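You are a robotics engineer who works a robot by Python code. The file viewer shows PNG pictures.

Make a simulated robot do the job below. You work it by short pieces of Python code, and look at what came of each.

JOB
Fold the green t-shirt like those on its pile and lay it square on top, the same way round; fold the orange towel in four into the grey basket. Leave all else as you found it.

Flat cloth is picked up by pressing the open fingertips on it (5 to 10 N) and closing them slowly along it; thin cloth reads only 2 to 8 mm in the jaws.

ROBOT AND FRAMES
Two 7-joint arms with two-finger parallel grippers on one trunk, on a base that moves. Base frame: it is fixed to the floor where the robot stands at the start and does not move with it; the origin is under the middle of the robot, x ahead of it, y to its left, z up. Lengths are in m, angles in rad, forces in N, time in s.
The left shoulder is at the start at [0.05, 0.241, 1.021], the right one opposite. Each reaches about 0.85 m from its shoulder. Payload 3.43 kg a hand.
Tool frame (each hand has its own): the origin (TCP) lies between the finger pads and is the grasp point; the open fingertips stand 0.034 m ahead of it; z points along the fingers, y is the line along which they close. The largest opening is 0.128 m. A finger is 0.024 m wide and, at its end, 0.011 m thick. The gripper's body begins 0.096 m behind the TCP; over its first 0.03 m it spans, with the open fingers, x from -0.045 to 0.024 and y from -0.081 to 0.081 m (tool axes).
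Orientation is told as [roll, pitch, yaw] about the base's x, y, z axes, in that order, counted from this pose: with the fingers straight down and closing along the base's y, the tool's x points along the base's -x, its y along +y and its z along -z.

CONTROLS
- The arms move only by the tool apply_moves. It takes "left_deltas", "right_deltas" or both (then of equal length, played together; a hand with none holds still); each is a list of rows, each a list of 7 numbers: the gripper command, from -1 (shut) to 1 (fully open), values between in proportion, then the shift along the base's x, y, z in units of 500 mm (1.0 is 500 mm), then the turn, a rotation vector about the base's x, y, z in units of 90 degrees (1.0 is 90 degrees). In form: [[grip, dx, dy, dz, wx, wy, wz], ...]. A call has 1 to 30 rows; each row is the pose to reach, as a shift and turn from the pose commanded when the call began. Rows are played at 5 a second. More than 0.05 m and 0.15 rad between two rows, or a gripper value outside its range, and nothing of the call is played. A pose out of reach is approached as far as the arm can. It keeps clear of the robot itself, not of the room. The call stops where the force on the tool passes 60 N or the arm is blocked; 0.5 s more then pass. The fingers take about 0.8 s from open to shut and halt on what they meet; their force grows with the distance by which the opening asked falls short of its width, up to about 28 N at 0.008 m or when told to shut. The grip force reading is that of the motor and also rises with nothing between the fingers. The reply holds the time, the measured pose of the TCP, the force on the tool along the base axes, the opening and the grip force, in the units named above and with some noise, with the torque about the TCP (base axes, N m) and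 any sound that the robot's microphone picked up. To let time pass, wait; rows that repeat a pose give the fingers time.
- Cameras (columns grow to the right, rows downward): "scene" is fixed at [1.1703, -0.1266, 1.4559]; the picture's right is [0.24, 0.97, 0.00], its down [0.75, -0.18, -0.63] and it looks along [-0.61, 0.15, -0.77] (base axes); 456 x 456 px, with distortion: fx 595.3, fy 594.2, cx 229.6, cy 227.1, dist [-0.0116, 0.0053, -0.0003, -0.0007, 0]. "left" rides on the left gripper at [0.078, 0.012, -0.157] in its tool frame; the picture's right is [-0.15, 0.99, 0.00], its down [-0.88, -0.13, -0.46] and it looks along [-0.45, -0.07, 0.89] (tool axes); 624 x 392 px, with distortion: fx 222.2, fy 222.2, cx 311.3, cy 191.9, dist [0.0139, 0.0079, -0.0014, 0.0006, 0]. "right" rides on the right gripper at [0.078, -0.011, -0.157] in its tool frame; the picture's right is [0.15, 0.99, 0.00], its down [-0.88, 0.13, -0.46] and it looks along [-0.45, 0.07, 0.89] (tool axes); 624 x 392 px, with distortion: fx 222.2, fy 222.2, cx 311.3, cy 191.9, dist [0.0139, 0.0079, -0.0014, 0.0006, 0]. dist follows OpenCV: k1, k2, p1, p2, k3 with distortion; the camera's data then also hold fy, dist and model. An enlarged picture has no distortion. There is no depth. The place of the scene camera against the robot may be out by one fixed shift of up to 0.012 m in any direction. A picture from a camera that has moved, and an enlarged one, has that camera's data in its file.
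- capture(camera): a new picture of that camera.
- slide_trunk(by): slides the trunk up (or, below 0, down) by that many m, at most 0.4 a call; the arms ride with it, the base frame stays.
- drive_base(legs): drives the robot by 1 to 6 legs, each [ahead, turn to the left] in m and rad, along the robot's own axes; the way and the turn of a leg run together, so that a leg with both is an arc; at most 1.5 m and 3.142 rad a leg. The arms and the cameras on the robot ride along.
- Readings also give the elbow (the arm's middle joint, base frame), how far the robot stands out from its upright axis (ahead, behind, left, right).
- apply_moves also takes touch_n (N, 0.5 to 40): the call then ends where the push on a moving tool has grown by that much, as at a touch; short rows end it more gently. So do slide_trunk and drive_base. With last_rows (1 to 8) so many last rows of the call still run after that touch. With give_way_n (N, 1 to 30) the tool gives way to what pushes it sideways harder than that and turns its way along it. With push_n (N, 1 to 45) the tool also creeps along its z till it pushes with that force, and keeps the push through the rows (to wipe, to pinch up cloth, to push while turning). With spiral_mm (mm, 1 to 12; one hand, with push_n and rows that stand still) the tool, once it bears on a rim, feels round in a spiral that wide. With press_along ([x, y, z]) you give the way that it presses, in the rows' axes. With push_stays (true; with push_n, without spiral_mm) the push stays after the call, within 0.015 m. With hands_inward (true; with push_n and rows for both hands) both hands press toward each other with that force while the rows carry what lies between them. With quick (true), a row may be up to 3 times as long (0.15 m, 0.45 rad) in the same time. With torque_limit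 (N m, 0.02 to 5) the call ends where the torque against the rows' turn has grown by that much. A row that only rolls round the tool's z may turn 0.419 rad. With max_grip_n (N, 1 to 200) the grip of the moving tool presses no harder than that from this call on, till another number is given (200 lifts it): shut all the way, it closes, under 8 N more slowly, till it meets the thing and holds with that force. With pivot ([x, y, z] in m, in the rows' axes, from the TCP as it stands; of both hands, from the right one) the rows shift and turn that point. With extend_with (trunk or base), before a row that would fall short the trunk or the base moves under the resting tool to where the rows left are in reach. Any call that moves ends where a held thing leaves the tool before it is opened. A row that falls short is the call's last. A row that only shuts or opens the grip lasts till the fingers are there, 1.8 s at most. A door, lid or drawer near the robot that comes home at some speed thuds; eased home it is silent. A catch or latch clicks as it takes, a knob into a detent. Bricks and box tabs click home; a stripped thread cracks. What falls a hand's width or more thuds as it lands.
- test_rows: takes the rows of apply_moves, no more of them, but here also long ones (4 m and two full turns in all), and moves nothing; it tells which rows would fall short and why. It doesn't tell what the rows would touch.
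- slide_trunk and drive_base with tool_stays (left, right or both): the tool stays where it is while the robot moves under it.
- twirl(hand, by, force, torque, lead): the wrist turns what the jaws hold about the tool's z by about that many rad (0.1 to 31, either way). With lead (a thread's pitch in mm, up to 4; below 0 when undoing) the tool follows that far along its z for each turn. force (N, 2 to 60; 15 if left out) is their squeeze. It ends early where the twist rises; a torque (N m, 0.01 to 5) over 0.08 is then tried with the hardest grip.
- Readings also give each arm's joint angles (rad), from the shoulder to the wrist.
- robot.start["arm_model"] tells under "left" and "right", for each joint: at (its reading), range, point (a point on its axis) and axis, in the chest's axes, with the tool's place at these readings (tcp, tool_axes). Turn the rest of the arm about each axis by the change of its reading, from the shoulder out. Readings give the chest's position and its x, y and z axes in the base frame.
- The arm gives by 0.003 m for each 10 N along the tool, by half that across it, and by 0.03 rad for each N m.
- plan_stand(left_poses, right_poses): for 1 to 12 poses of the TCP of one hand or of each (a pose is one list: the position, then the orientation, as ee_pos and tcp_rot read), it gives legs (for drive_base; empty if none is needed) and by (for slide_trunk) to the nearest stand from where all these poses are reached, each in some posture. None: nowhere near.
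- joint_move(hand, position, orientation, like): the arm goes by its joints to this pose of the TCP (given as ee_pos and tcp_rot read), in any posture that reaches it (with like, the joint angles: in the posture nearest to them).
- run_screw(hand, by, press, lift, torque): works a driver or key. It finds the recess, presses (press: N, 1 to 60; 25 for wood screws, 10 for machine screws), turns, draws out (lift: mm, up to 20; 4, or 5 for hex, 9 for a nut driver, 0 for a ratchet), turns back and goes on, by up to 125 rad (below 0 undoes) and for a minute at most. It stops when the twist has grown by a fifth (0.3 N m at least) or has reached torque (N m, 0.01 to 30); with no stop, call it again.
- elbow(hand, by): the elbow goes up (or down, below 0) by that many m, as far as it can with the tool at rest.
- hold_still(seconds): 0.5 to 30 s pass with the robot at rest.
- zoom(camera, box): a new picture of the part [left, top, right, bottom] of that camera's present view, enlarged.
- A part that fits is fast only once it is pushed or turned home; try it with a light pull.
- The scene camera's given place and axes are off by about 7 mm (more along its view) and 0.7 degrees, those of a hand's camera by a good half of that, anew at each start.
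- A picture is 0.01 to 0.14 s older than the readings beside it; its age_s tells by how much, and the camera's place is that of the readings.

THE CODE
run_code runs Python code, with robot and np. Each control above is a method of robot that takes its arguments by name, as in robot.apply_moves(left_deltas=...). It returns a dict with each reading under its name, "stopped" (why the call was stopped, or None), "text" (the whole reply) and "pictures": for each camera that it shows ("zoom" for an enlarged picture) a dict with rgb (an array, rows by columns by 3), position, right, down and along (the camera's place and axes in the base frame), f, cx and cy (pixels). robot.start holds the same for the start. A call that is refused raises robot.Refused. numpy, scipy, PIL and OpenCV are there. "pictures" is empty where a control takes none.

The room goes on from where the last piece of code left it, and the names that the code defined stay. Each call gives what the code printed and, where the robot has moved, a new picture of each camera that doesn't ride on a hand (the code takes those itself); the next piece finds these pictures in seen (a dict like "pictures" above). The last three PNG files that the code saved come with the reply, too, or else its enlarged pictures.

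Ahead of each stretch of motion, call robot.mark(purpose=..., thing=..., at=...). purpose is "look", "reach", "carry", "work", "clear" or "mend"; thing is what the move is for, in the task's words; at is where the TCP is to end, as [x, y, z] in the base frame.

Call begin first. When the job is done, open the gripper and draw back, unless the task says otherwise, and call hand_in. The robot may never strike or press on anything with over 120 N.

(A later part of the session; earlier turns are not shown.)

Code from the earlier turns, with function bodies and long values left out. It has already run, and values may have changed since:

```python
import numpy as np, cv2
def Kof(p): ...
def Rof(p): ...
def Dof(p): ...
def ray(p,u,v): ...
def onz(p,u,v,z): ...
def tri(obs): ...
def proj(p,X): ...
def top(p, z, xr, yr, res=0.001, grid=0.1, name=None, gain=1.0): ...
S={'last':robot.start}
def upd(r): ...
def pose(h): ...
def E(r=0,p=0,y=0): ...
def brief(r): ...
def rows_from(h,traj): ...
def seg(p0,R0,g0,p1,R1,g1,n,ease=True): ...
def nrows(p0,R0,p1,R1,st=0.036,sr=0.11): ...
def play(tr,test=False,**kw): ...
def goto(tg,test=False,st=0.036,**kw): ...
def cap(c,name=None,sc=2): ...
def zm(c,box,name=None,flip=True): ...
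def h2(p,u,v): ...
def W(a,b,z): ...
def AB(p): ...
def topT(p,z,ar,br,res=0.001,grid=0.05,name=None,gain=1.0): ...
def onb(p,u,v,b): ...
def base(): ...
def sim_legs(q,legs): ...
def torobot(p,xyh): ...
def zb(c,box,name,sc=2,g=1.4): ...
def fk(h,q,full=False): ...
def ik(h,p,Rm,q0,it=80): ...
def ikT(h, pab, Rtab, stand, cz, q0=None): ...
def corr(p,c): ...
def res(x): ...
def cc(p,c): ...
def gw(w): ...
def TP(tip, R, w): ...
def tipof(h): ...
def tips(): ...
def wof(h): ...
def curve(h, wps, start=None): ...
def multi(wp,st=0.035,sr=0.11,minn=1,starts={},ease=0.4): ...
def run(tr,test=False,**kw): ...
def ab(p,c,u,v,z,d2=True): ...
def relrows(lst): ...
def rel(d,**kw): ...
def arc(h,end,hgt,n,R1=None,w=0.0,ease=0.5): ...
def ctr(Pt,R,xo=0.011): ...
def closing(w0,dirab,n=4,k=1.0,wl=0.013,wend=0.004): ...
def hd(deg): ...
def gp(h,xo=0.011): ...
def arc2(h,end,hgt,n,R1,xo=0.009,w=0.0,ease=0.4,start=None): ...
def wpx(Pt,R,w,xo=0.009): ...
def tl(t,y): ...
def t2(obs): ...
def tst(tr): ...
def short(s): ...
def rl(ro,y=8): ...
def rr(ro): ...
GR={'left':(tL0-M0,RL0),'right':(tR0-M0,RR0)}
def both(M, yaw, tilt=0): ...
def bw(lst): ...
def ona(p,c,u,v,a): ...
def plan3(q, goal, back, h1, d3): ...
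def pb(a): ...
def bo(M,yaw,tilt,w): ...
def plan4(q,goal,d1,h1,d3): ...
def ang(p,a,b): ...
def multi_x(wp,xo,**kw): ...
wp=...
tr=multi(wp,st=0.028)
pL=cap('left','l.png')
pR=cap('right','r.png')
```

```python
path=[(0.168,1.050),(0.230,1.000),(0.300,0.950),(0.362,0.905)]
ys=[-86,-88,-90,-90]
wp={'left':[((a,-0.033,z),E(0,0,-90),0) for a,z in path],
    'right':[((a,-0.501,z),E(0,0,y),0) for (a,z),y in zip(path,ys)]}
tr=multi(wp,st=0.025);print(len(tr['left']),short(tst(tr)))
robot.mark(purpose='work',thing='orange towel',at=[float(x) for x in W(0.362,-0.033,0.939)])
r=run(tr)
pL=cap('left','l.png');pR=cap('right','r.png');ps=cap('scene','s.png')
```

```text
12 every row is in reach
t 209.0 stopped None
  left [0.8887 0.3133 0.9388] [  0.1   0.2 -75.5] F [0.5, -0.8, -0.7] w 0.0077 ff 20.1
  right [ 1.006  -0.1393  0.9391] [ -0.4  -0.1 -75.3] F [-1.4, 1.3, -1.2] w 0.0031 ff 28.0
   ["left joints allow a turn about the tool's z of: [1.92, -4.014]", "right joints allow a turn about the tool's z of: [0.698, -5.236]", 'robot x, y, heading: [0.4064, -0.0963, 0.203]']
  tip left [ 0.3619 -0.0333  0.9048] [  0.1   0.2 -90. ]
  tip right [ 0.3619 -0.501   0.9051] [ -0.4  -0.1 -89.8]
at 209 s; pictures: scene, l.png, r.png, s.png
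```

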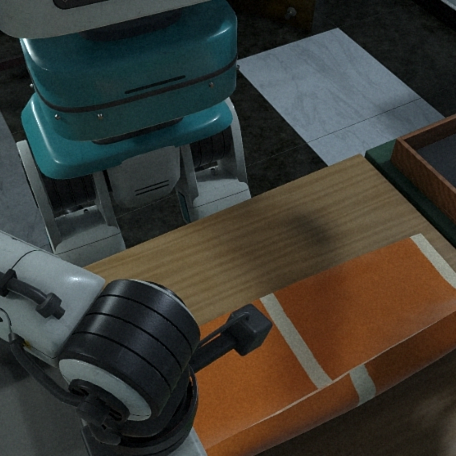

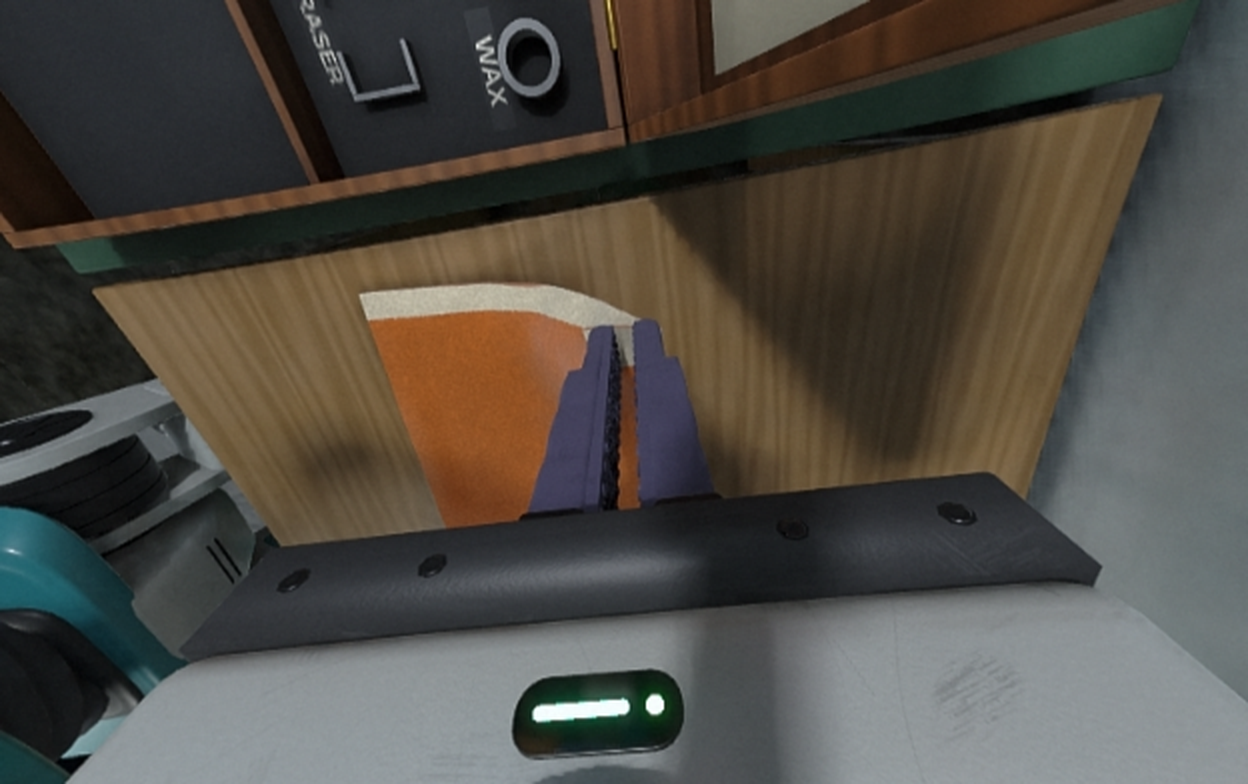

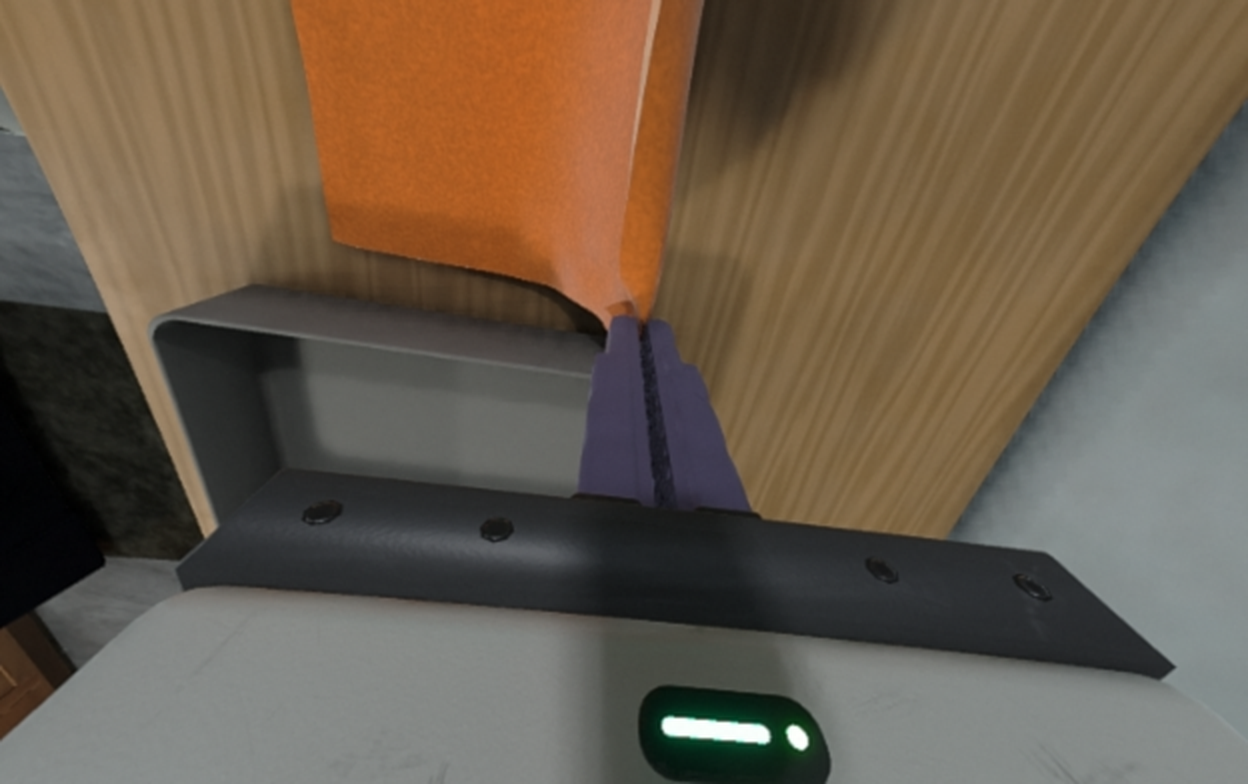

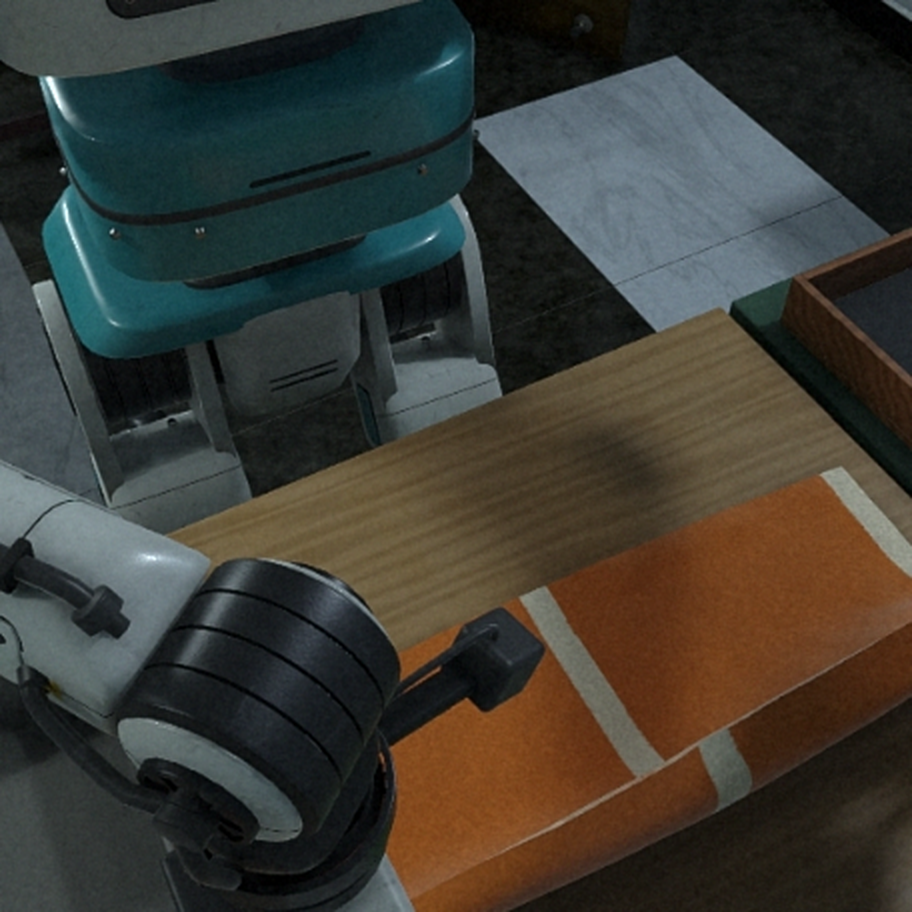

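```python
print('L corner',ab(pL,'left',360,295,0.784),'edge',ab(pL,'left',444,526,0.784),'side',ab(pL,'left',480,284,0.784))
print('R corner',ab(pR,'right',333,239,0.784),'edge',ab(pR,'right',292,2,0.784),'side',ab(pR,'right',480,270,0.784))
print('scene',ab(ps,'scene',841,466,0.784),ab(ps,'scene',546,586,0.784),ab(ps,'scene',520,597,0.784),ab(ps,'scene',402,652,0.784))
zl=zb('left',[250,120,370,195],'zl.png');zr=zb('right',[260,110,380,185],'zr.png')
```

```text
L corner [ 0.172  -0.0162  0.784 ] edge [ 0.1592 -0.2394  0.784 ] side [ 0.2596 -0.0202  0.784 ]
R corner [ 0.1612 -0.506   0.784 ] edge [ 0.1603 -0.3839  0.784 ] side [ 0.2585 -0.5115  0.784 ]
scene [ 0.1674 -0.0131  0.784 ] [ 0.1576 -0.2611  0.784 ] [ 0.1571 -0.2812  0.784 ] [ 0.1584 -0.3706  0.784 ]
at 209 s; pictures: zl.png, zr.png
```

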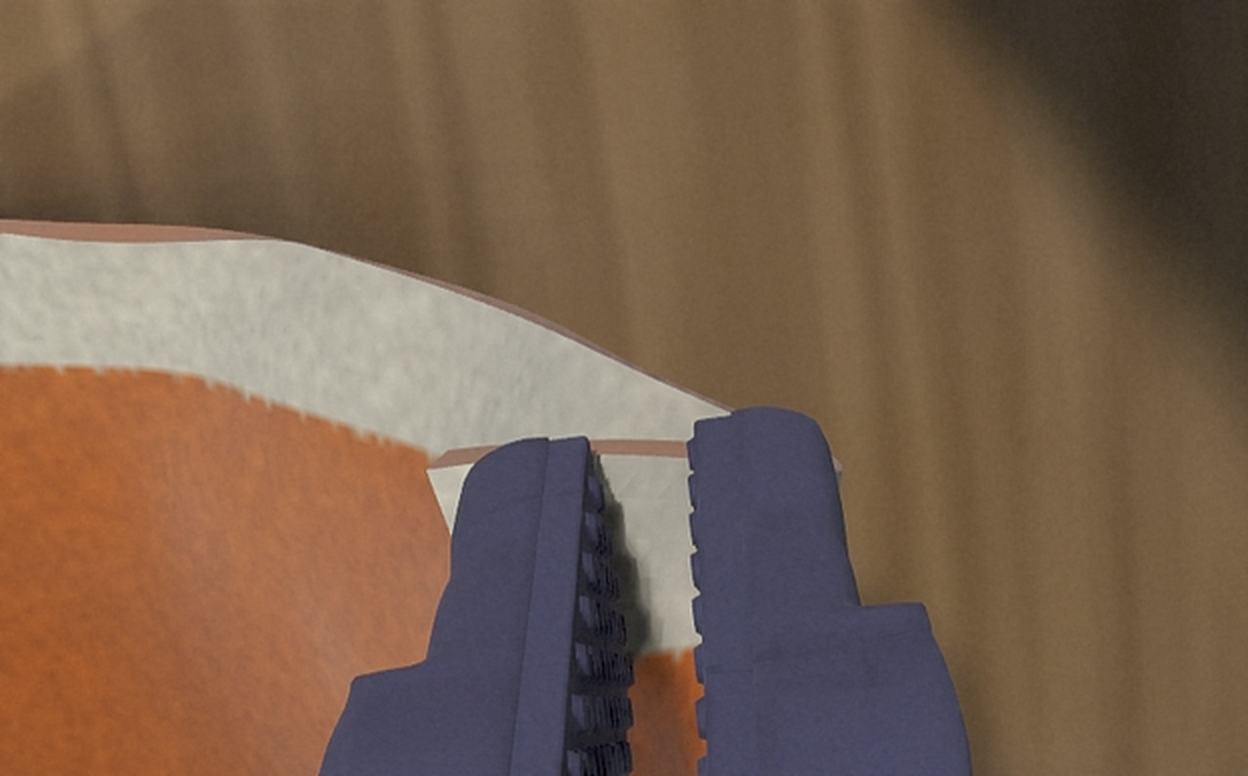

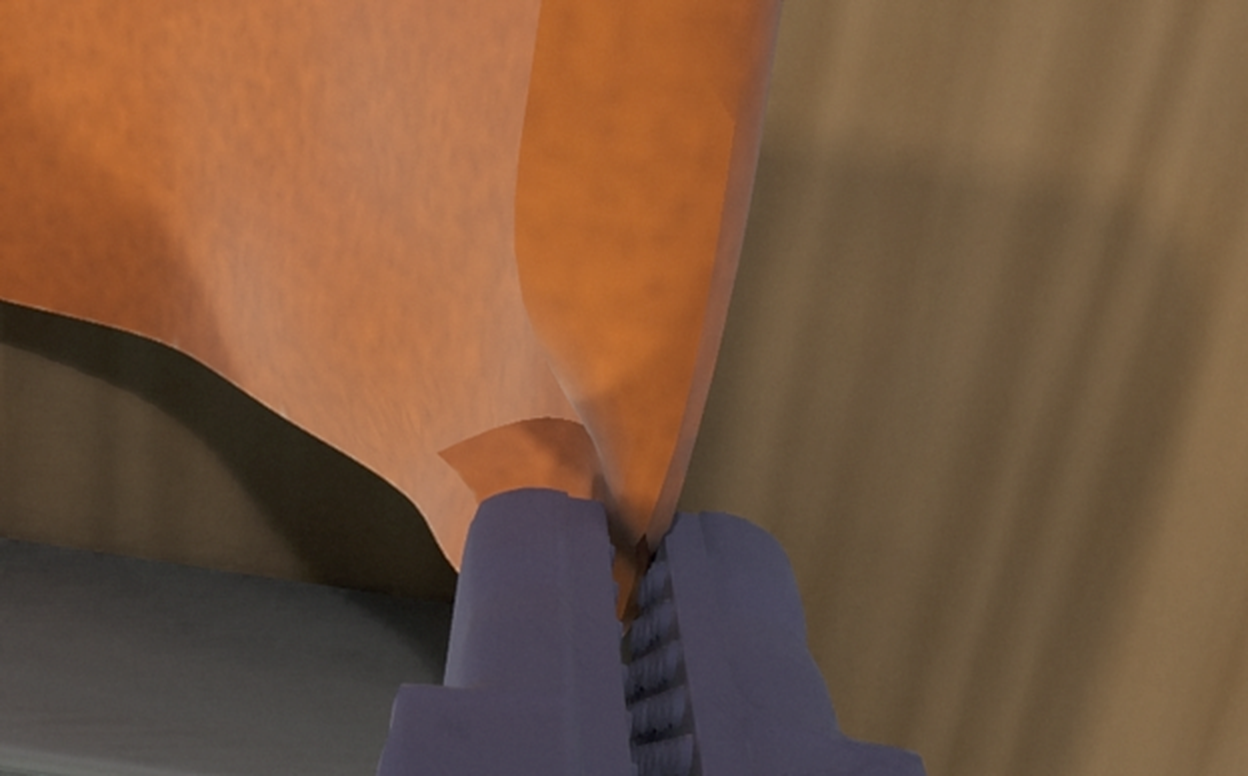

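```python
pl=[(0.312,-0.032,0.907),(0.252,-0.030,0.888),(0.208,-0.029,0.845),(0.189,-0.028,0.802)]
pr=[(0.309,-0.500,0.907),(0.247,-0.499,0.888),(0.202,-0.498,0.845),(0.182,-0.497,0.802)]
wp={'left':[(p,E(0,0,-90),0) for p in pl],'right':[(p,E(0,0,-90),0) for p in pr]}
tr=multi(wp,st=0.022);print(len(tr['left']),short(tst(tr)))
robot.mark(purpose='work',thing='orange towel',at=[float(x) for x in W(0.189,-0.028,0.836)])
r=run(tr)
pL=cap('left','l.png');pR=cap('right','r.png');ps=cap('scene','s.png')
```

```text
11 every row is in reach
t 212.1 stopped None
  left [0.7202 0.2751 0.8362] [ -0.1   0.  -75.4] F [1.1, 0.3, -0.1] w 0.0077 ff 20.3
  right [ 0.8302 -0.1808  0.8354] [  0.2   0.1 -75.4] F [0.3, 0.9, 1.5] w 0.0031 ff 27.6
   ["left joints allow a turn about the tool's z of: [2.443, -3.491]", "right joints allow a turn about the tool's z of: [0.175, -5.76]", 'robot x, y, heading: [0.4064, -0.0963, 0.203]']
  tip left [ 0.1891 -0.0282  0.8022] [ -0.1   0.  -89.9]
  tip right [ 0.1816 -0.497   0.8014] [  0.2   0.1 -89.9]
at 212 s; pictures: scene, l.png, r.png, s.png
```

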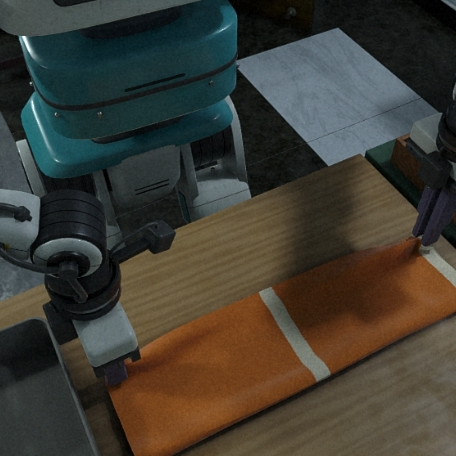

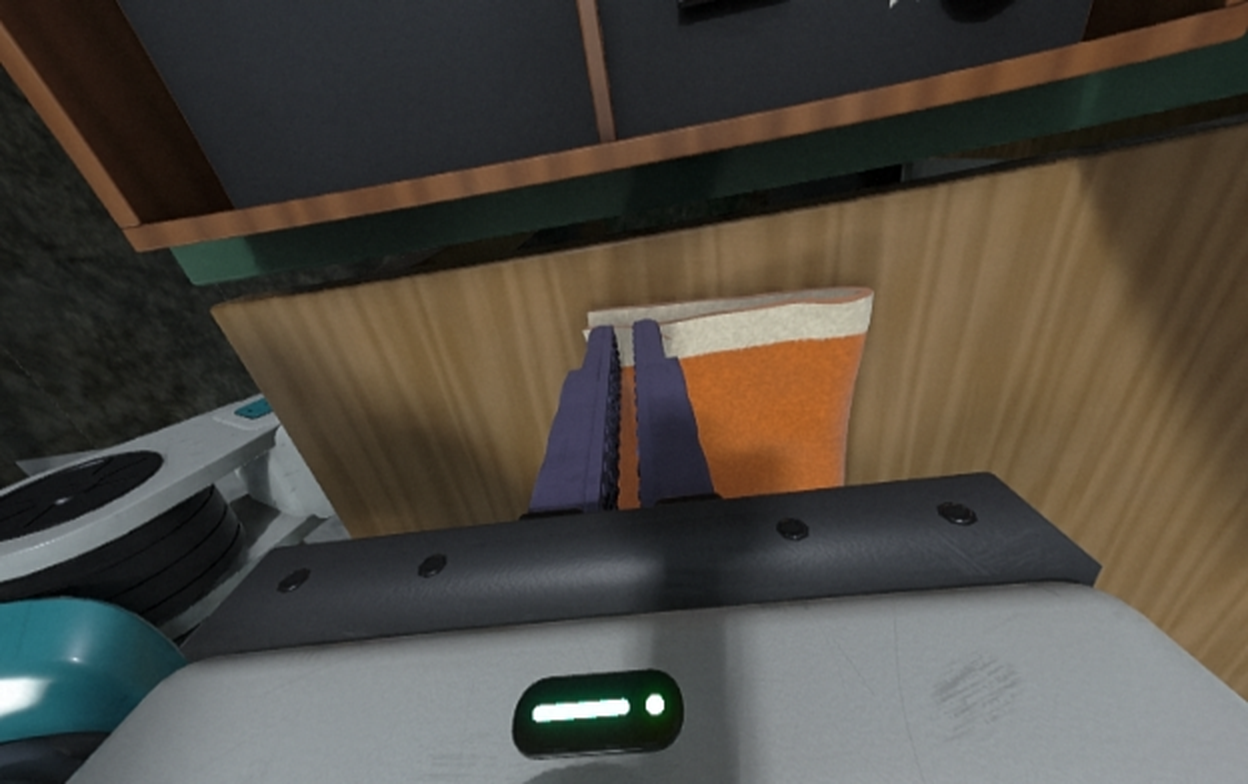

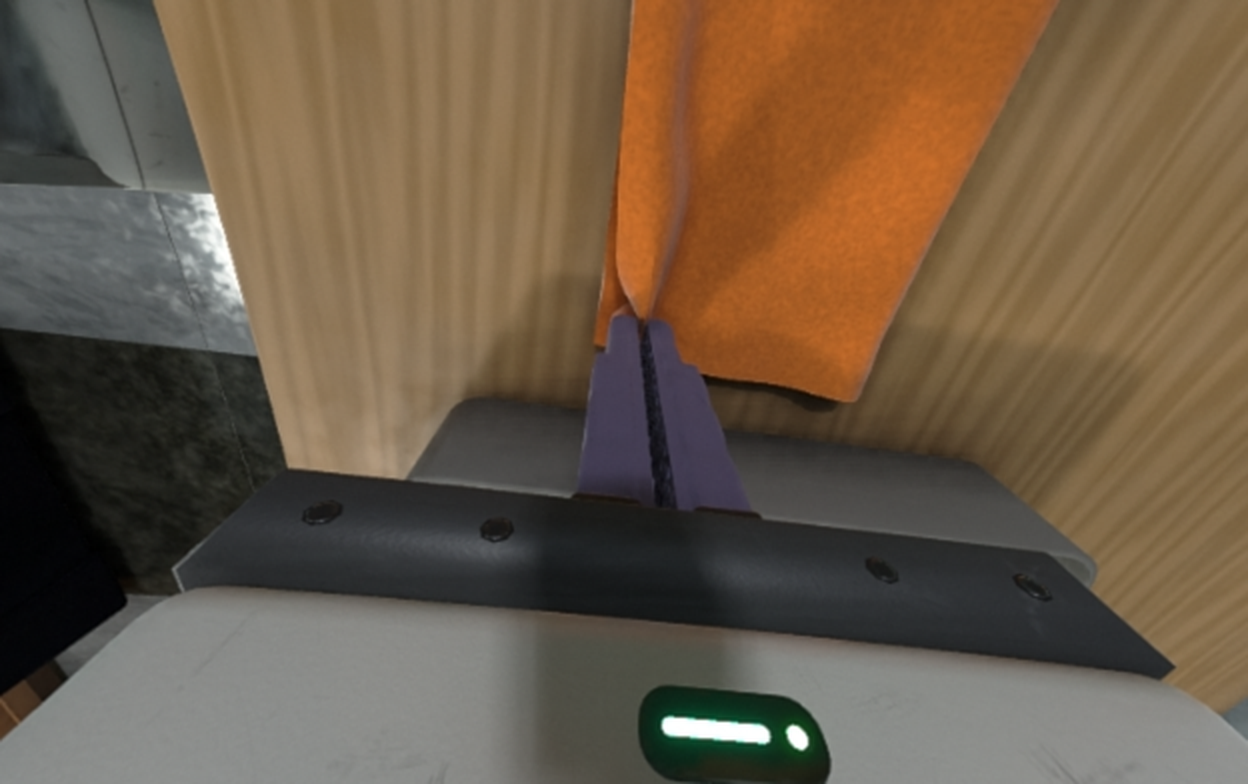

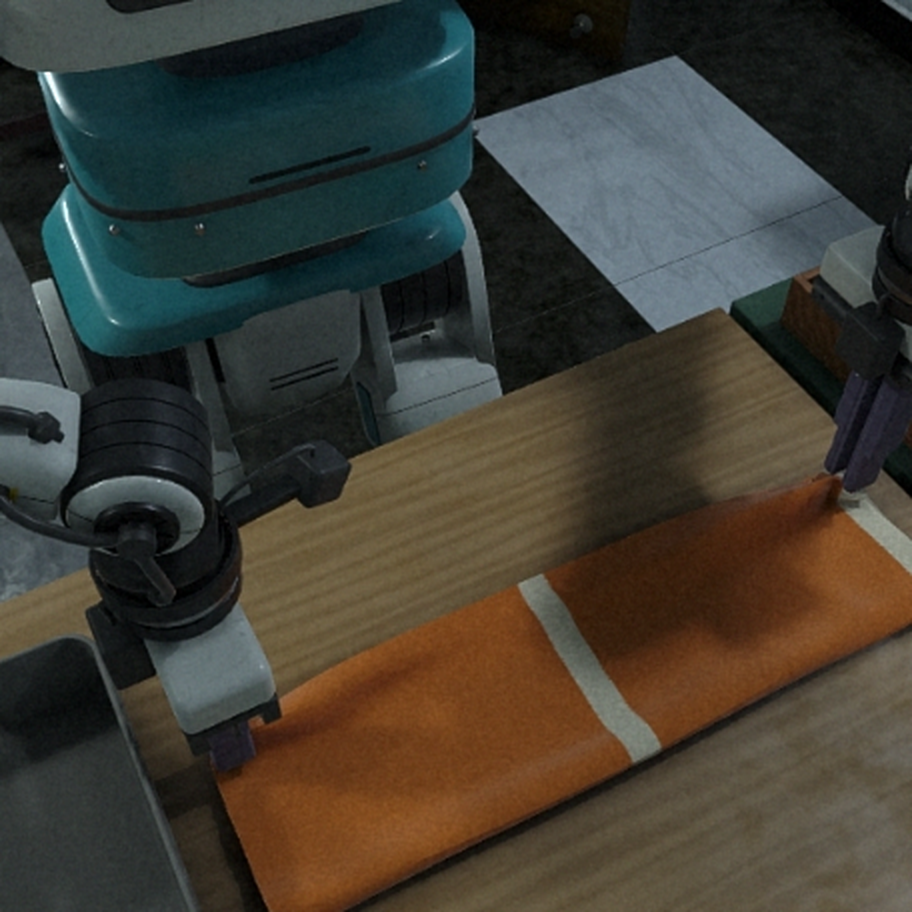

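```python
for u,v in [(518,584),(542,573),(400,636),(340,664),(650,527),(700,508)]: print((u,v),ab(ps,'scene',u,v,0.788),ab(ps,'scene',u,v,0.797))
print('fold',[ab(ps,'scene',u,v,0.79) for u,v in [(330,911),(634,764),(662,750),(910,622)]])
print('R lower corner',ab(pR,'right',594,346,0.784),'fold',ab(pR,'right',856,402,0.79),ab(pR,'right',1058,2,0.79))
print('L lower corner',ab(pL,'left',588,313,0.784),'fold',ab(pL,'left',872,292,0.79),ab(pL,'left',843,485,0.79))
zl=zb('left',[260,125,380,200],'zl.png');zr=zb('right',[250,100,390,188],'zr.png');zs=zb('scene',[200,230,330,360],'zs.png')
```

```text
(518, 584) [ 0.1496 -0.2787  0.788 ] [ 0.1546 -0.282   0.797 ]
(542, 573) [ 0.1493 -0.2597  0.788 ] [ 0.1544 -0.2633  0.797 ]
(400, 636) [ 0.1492 -0.3674  0.788 ] [ 0.1542 -0.3696  0.797 ]
(340, 664) [ 0.1501 -0.4108  0.788 ] [ 0.1551 -0.4123  0.797 ]
(650, 527) [ 0.1509 -0.1724  0.788 ] [ 0.1559 -0.1771  0.797 ]
(700, 508) [ 0.1534 -0.1312  0.788 ] [ 0.1583 -0.1365  0.797 ]
fold [array([ 0.2921, -0.4806,  0.79  ]), array([ 0.297 , -0.2818,  0.79  ]), array([ 0.2972, -0.2616,  0.79  ]), array([ 0.2975, -0.0641,  0.79  ])]
R lower corner [ 0.1648 -0.5082  0.784 ] fold [ 0.3037 -0.517   0.79  ] [ 0.3082 -0.3559  0.79  ]
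L lower corner [ 0.1728 -0.0153  0.784 ] fold [ 0.3057 -0.0221  0.79  ] [ 0.3018 -0.1364  0.79  ]
at 212 s; pictures: zl.png, zr.png, zs.png
```

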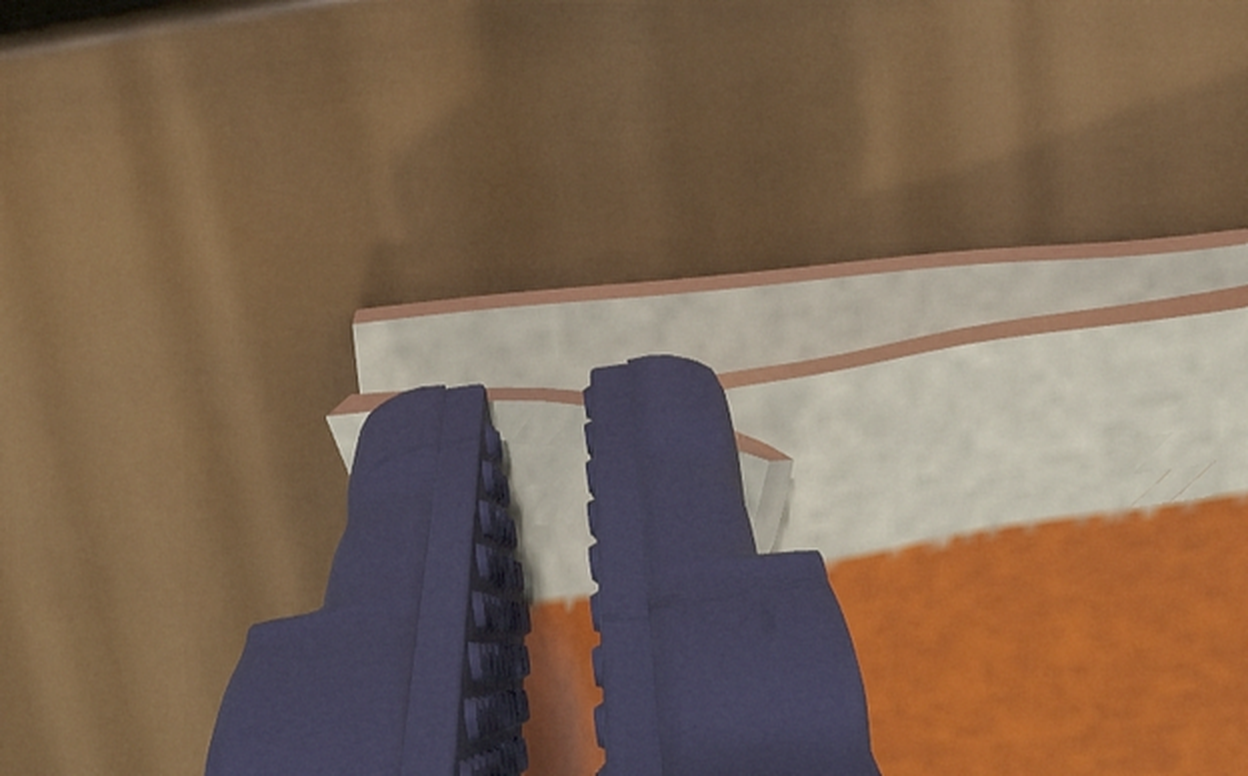

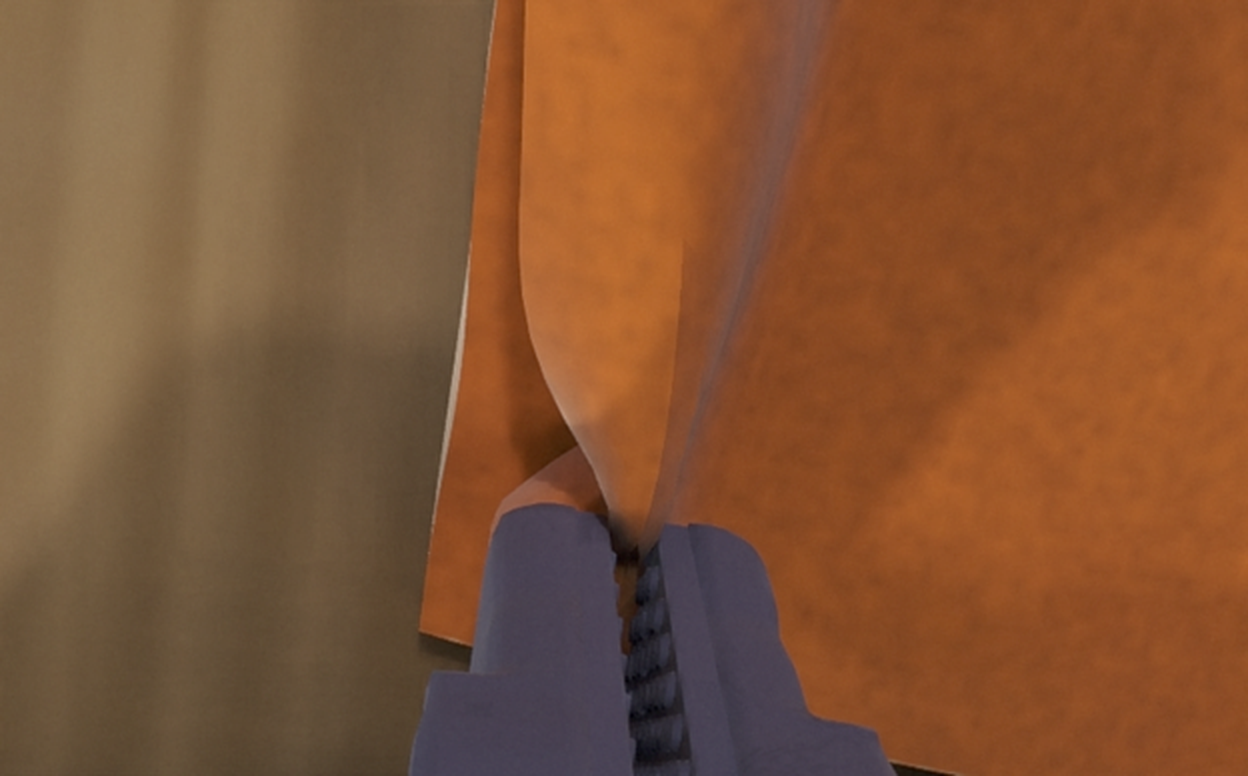

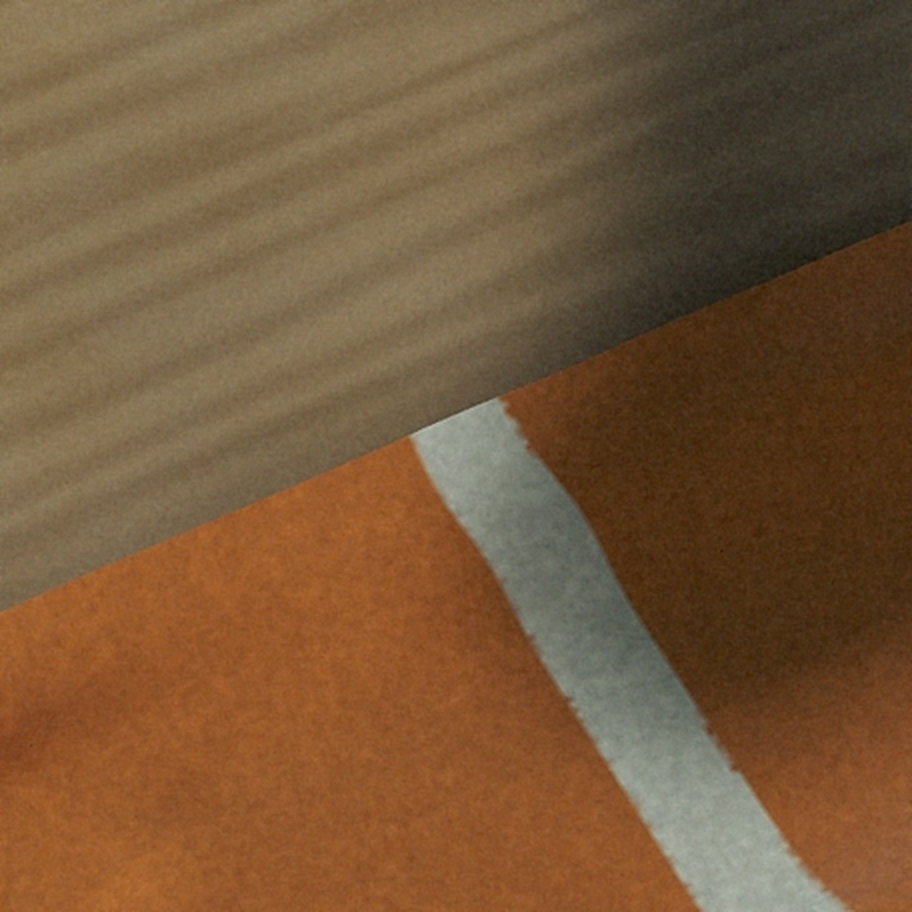

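```python
import types
fs=[k for k,v in globals().items() if isinstance(v,types.FunctionType)]
print(fs)
print(S['last']['left_joint angles'],S['last']['right_joint angles'],S['last']['chest position'],S['last']['trunk travel left (down, up)'],S['last']['stands out'])
am=robot.start['arm_model']
for h in ['left','right']:
    print(h,am[h])
print({h:(np.round(o,3),np.round(R.as_euler('xyz',degrees=True),1)) for h,(o,R) in GR.items()})
```

```text
['Kof', 'Rof', 'Dof', 'ray', 'onz', 'tri', 'proj', 'top', 'upd', 'pose', 'E', 'brief', 'rows_from', 'seg', 'nrows', 'play', 'goto', 'cap', 'zm', 'h2', 'W', 'AB', 'topT', 'onb', 'base', 'sim_legs', 'torobot', 'zb', 'fk', 'ik', 'ikT', 'least_squares', 'corr', 'res', 'cc', 'gw', 'TP', 'tipof', 'tips', 'wof', 'curve', 'multi', 'run', 'ab', 'relrows', 'rel', 'closing', 'arc', 'ctr', 't2', 'hd', 'gp', 'arc2', 'wpx', 'tl', 'tst', 'short', 'rl', 'rr', 'both', 'bw', 'ona', 'fsolve', 'plan3', 'pb', 'bo', 'plan4', 'ang', 'multi_x']
[1.609, 1.136, -1.979, 2.04, 1.41, -1.234, -0.592] [1.684, 0.688, -2.066, 1.976, 1.478, -1.145, 2.805] [0.4073, -0.0969, 1.1772] [-0.346, 0.055] [0.46, 0.28, 0.58, 0.49]
left {'at': [2.01167, 0.77597, -1.80834, 1.35822, 1.8593, -1.7113, 0.56531], 'range': [[-1.15192, 2.96706], [-0.40143, 2.56563], [-2.56563, 2.56563], [0.03491, 2.51327], [-2.86234, 2.86234], [-2.00713, 2.00713], [-3.00197, 3.00197]], 'point': [[0.05, 0.1767, 0.0], [0.05, 0.2411, 0.0], [0.11, 0.3063, 0.0283], [0.2644, 0.4444, 0.096], [0.3543, 0.4101, 0.115], [0.5249, 0.3019, 0.1436], [0.5249, 0.3019, 0.0886]], 'axis': [[0.0, -1.0, 0.0], [-0.4267, 0.0, 0.9044], [-0.6455, -0.7004, -0.3045], [0.2656, 0.168, -0.9493], [-0.8361, 0.5304, -0.1401], [-0.5357, -0.8444, 0.0004], [0.0002, 0.0004, 1.0]], 'slides': [False, False, False, False, False, False,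 False], 'tcp': [0.5248, 0.3018, -0.0924], 'tool_axes': [[-1.0, 0.0001, 0.0002], [0.0001, 1.0, -0.0004], [-0.0002, -0.0004, -1.0]]}
right {'at': [1.92545, 0.59376, -1.69349, 1.33221, 1.83888, -1.71409, 0.74002], 'range': [[-1.15192, 2.96706], [-0.40143, 2.56563], [-2.56563, 2.56563], [0.03491, 2.51327], [-2.86234, 2.86234], [-2.00713, 2.00713], [-3.00197, 3.00197]], 'point': [[0.05, -0.1768, 0.0], [0.05, -0.2412, 0.0], [0.1223, -0.2932, 0.0268], [0.3022, -0.3981, 0.0908], [0.3848, -0.3489, 0.1098], [0.5339, -0.2128, 0.1392], [0.5339, -0.2127, 0.0842]], 'axis': [[0.0, -1.0, 0.0], [0.3473, 0.0, -0.9377], [0.7772, -0.5595, 0.2879], [-0.2805, 0.1015, 0.9545], [0.7309, 0.6671, 0.1438], [0.6742, -0.7385, -0.0008], [0.0002, 0.0014, -1.0]], 'slides': [False, False, False, False, False, False, False], 'tcp': [0.534, -0.2125, -0.0968], 'tool_axes': [[-1.0, 0.0001, -0.0002], [0.0001, 1.0, 0.0014], [0.0002, 0.0014, -1.0]]}
{'left': (array([-0.054,  0.007,  0.001]), array([  4. , -20.3,  -6.3])), 'right': (array([ 0.054, -0.007, -0.001]), array([-4.000e+00,  1.000e-01,  1.749e+02]))}
at 212 s; pictures: none, as the robot has not moved
```

```python
robot.mark(purpose='clear',thing='orange towel',at=[float(x) for x in W(0.19,-0.035,0.89)])
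r=rel({'left':[(0,-0.002,0.003,-0.004),(0.034,-0.002,0.003,-0.004),(0.04,-0.003,0.003,0.006),(0.045,-0.002,0.001,0.028),(0.05,0.002,-0.008,0.052)],
       'right':[(0,0.0,0.001,-0.003),(0.034,0.0,0.001,-0.003),(0.04,-0.001,0.001,0.007),(0.045,-0.001,0.003,0.029),(0.05,-0.001,0.011,0.053)]})
pL=cap('left','l.png');pR=cap('right','r.png');ps=cap('scene','s.png')
```

```text
t 214.3 stopped None
  left [0.7246 0.2679 0.8878] [  0.    0.1 -75.5] F [-0.5, -0.2, 0.2] w 0.0497 ff 0.1
  right [ 0.827  -0.1701  0.8888] [  0.3   0.2 -75.9] F [-0.5, 0.5, -1.2] w 0.0501 ff 0.1
   ["left joints allow a turn about the tool's z of: [2.269, -3.491]", "right joints allow a turn about the tool's z of: [0.175, -5.76]", 'robot x, y, heading: [0.4064, -0.0963, 0.203]']
  tip left [ 0.1916 -0.0362  0.8538] [  0.    0.1 -90. ]
  tip right [ 0.1813 -0.4858  0.8548] [  0.3   0.2 -90.4]
at 214 s; pictures: scene, l.png, r.png, s.png
```

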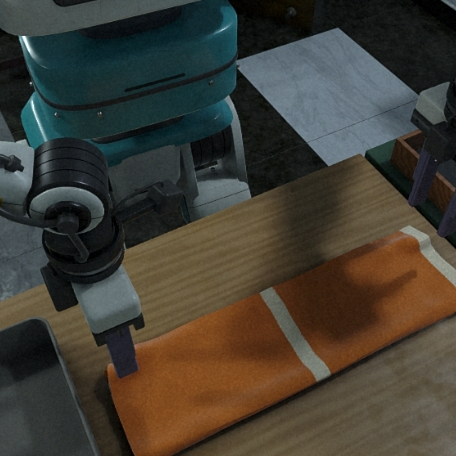

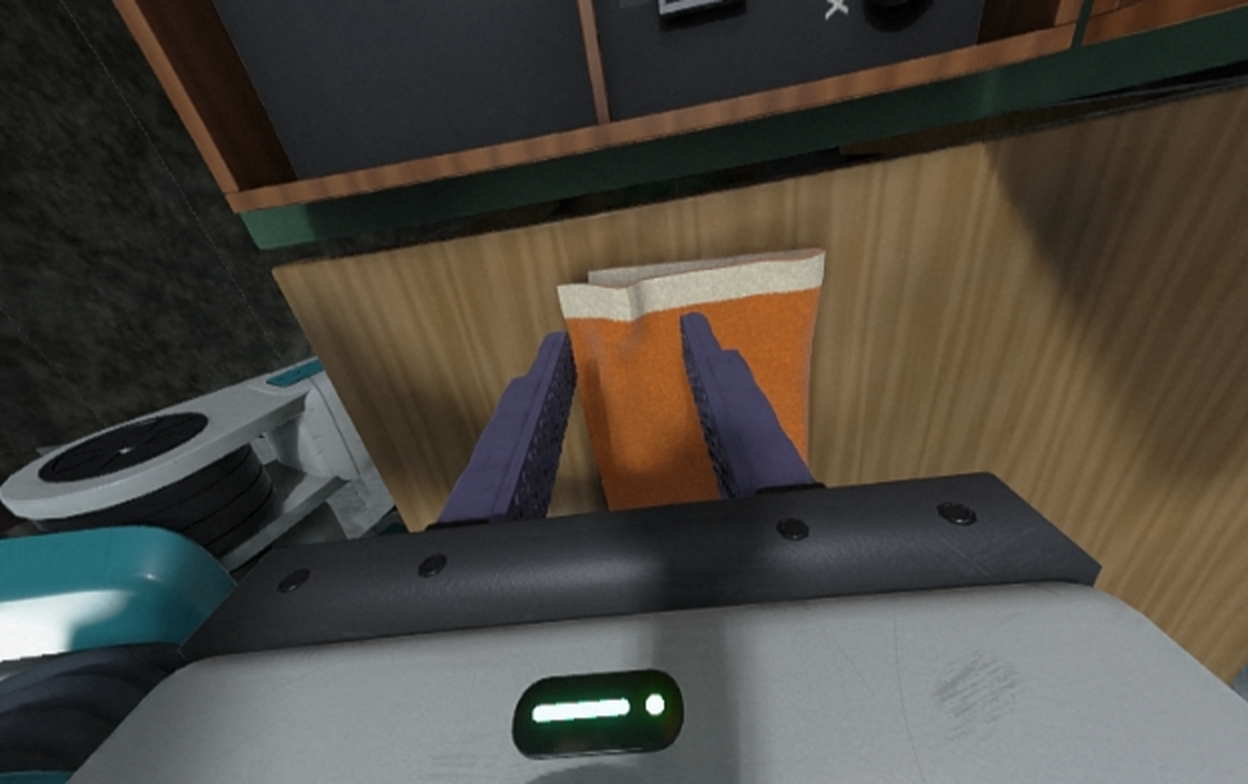

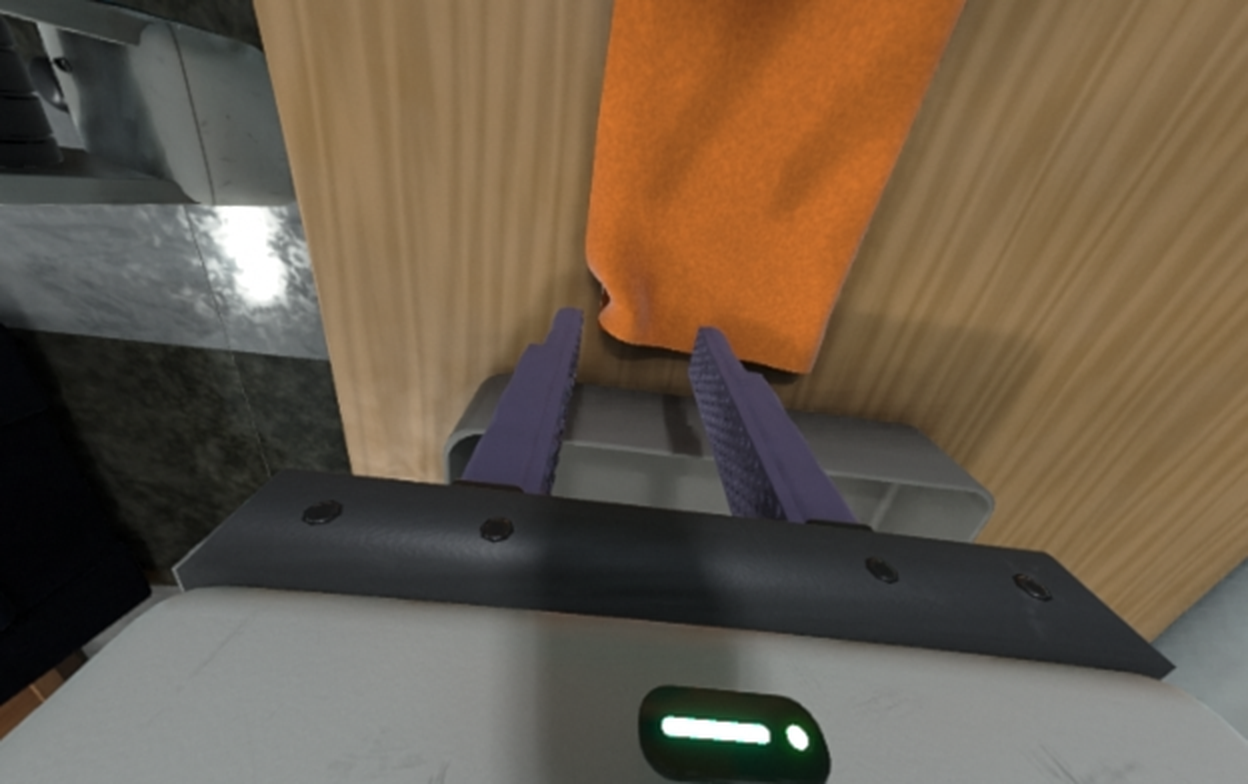

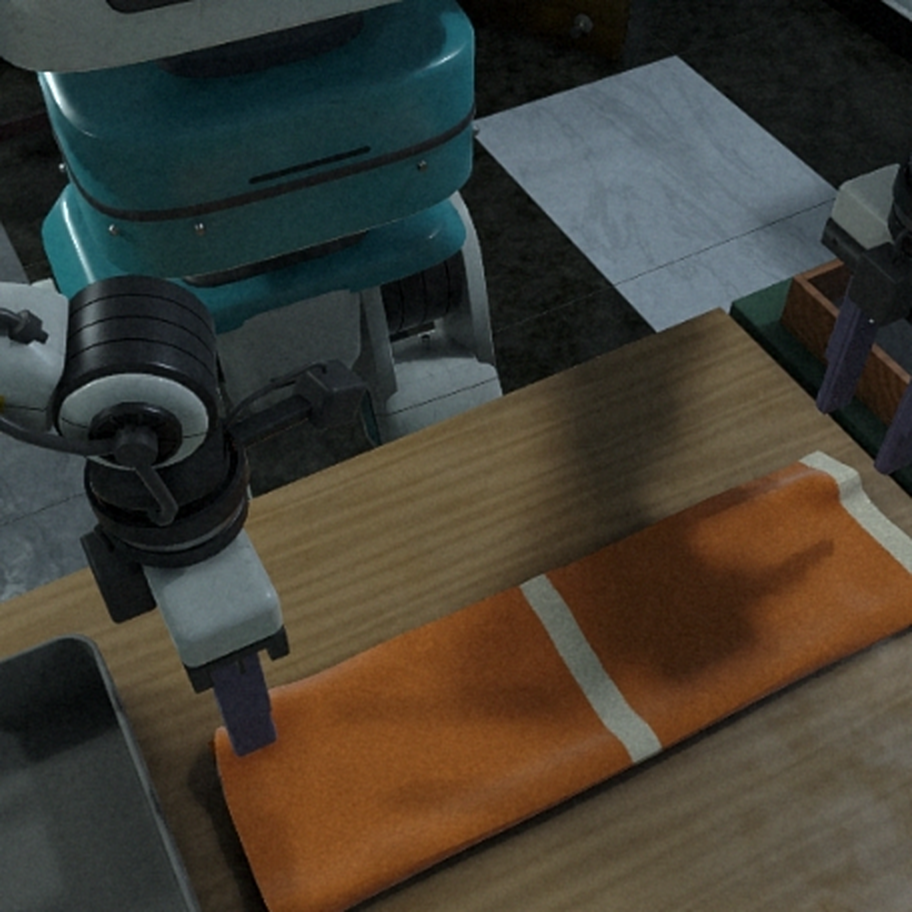

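```python
zl=zb('left',[260,105,430,180],'zl.png');zr=zb('right',[270,110,420,200],'zr.png');zs=zb('scene',[90,320,170,400],'zs.png')
print('L',[ab(pL,'left',u,v,0.788) for u,v in [(558,286),(589,272),(824,251),(607,507)]])
print('R',[ab(pR,'right',u,v,0.788) for u,v in [(600,322),(630,344),(808,374),(588,250),(615,2),(966,2)]])
print('S',[ab(ps,'scene',u,v,0.788) for u,v in [(520,585),(545,574),(634,764),(662,750),(268,910),(818,451)]])
```

```text
L [array([ 0.1542, -0.0195,  0.788 ]), array([ 0.1737, -0.0141,  0.788 ]), array([ 0.3065, -0.0214,  0.788 ]), array([ 0.1556, -0.1916,  0.788 ])]
R [array([ 0.1656, -0.5014,  0.788 ]), array([ 0.1857, -0.5131,  0.788 ]), array([ 0.3023, -0.518 ,  0.788 ]), array([ 0.154 , -0.4601,  0.788 ]), array([ 0.1549, -0.3522,  0.788 ]), array([ 0.309 , -0.3325,  0.788 ])]
S [array([ 0.1509, -0.2779,  0.788 ]), array([ 0.151 , -0.2583,  0.788 ]), array([ 0.2963, -0.2811,  0.788 ]), array([ 0.2965, -0.2608,  0.788 ]), array([ 0.2748, -0.5109,  0.788 ]), array([ 0.1502, -0.022 ,  0.788 ])]
at 214 s; pictures: zl.png, zr.png, zs.png
```

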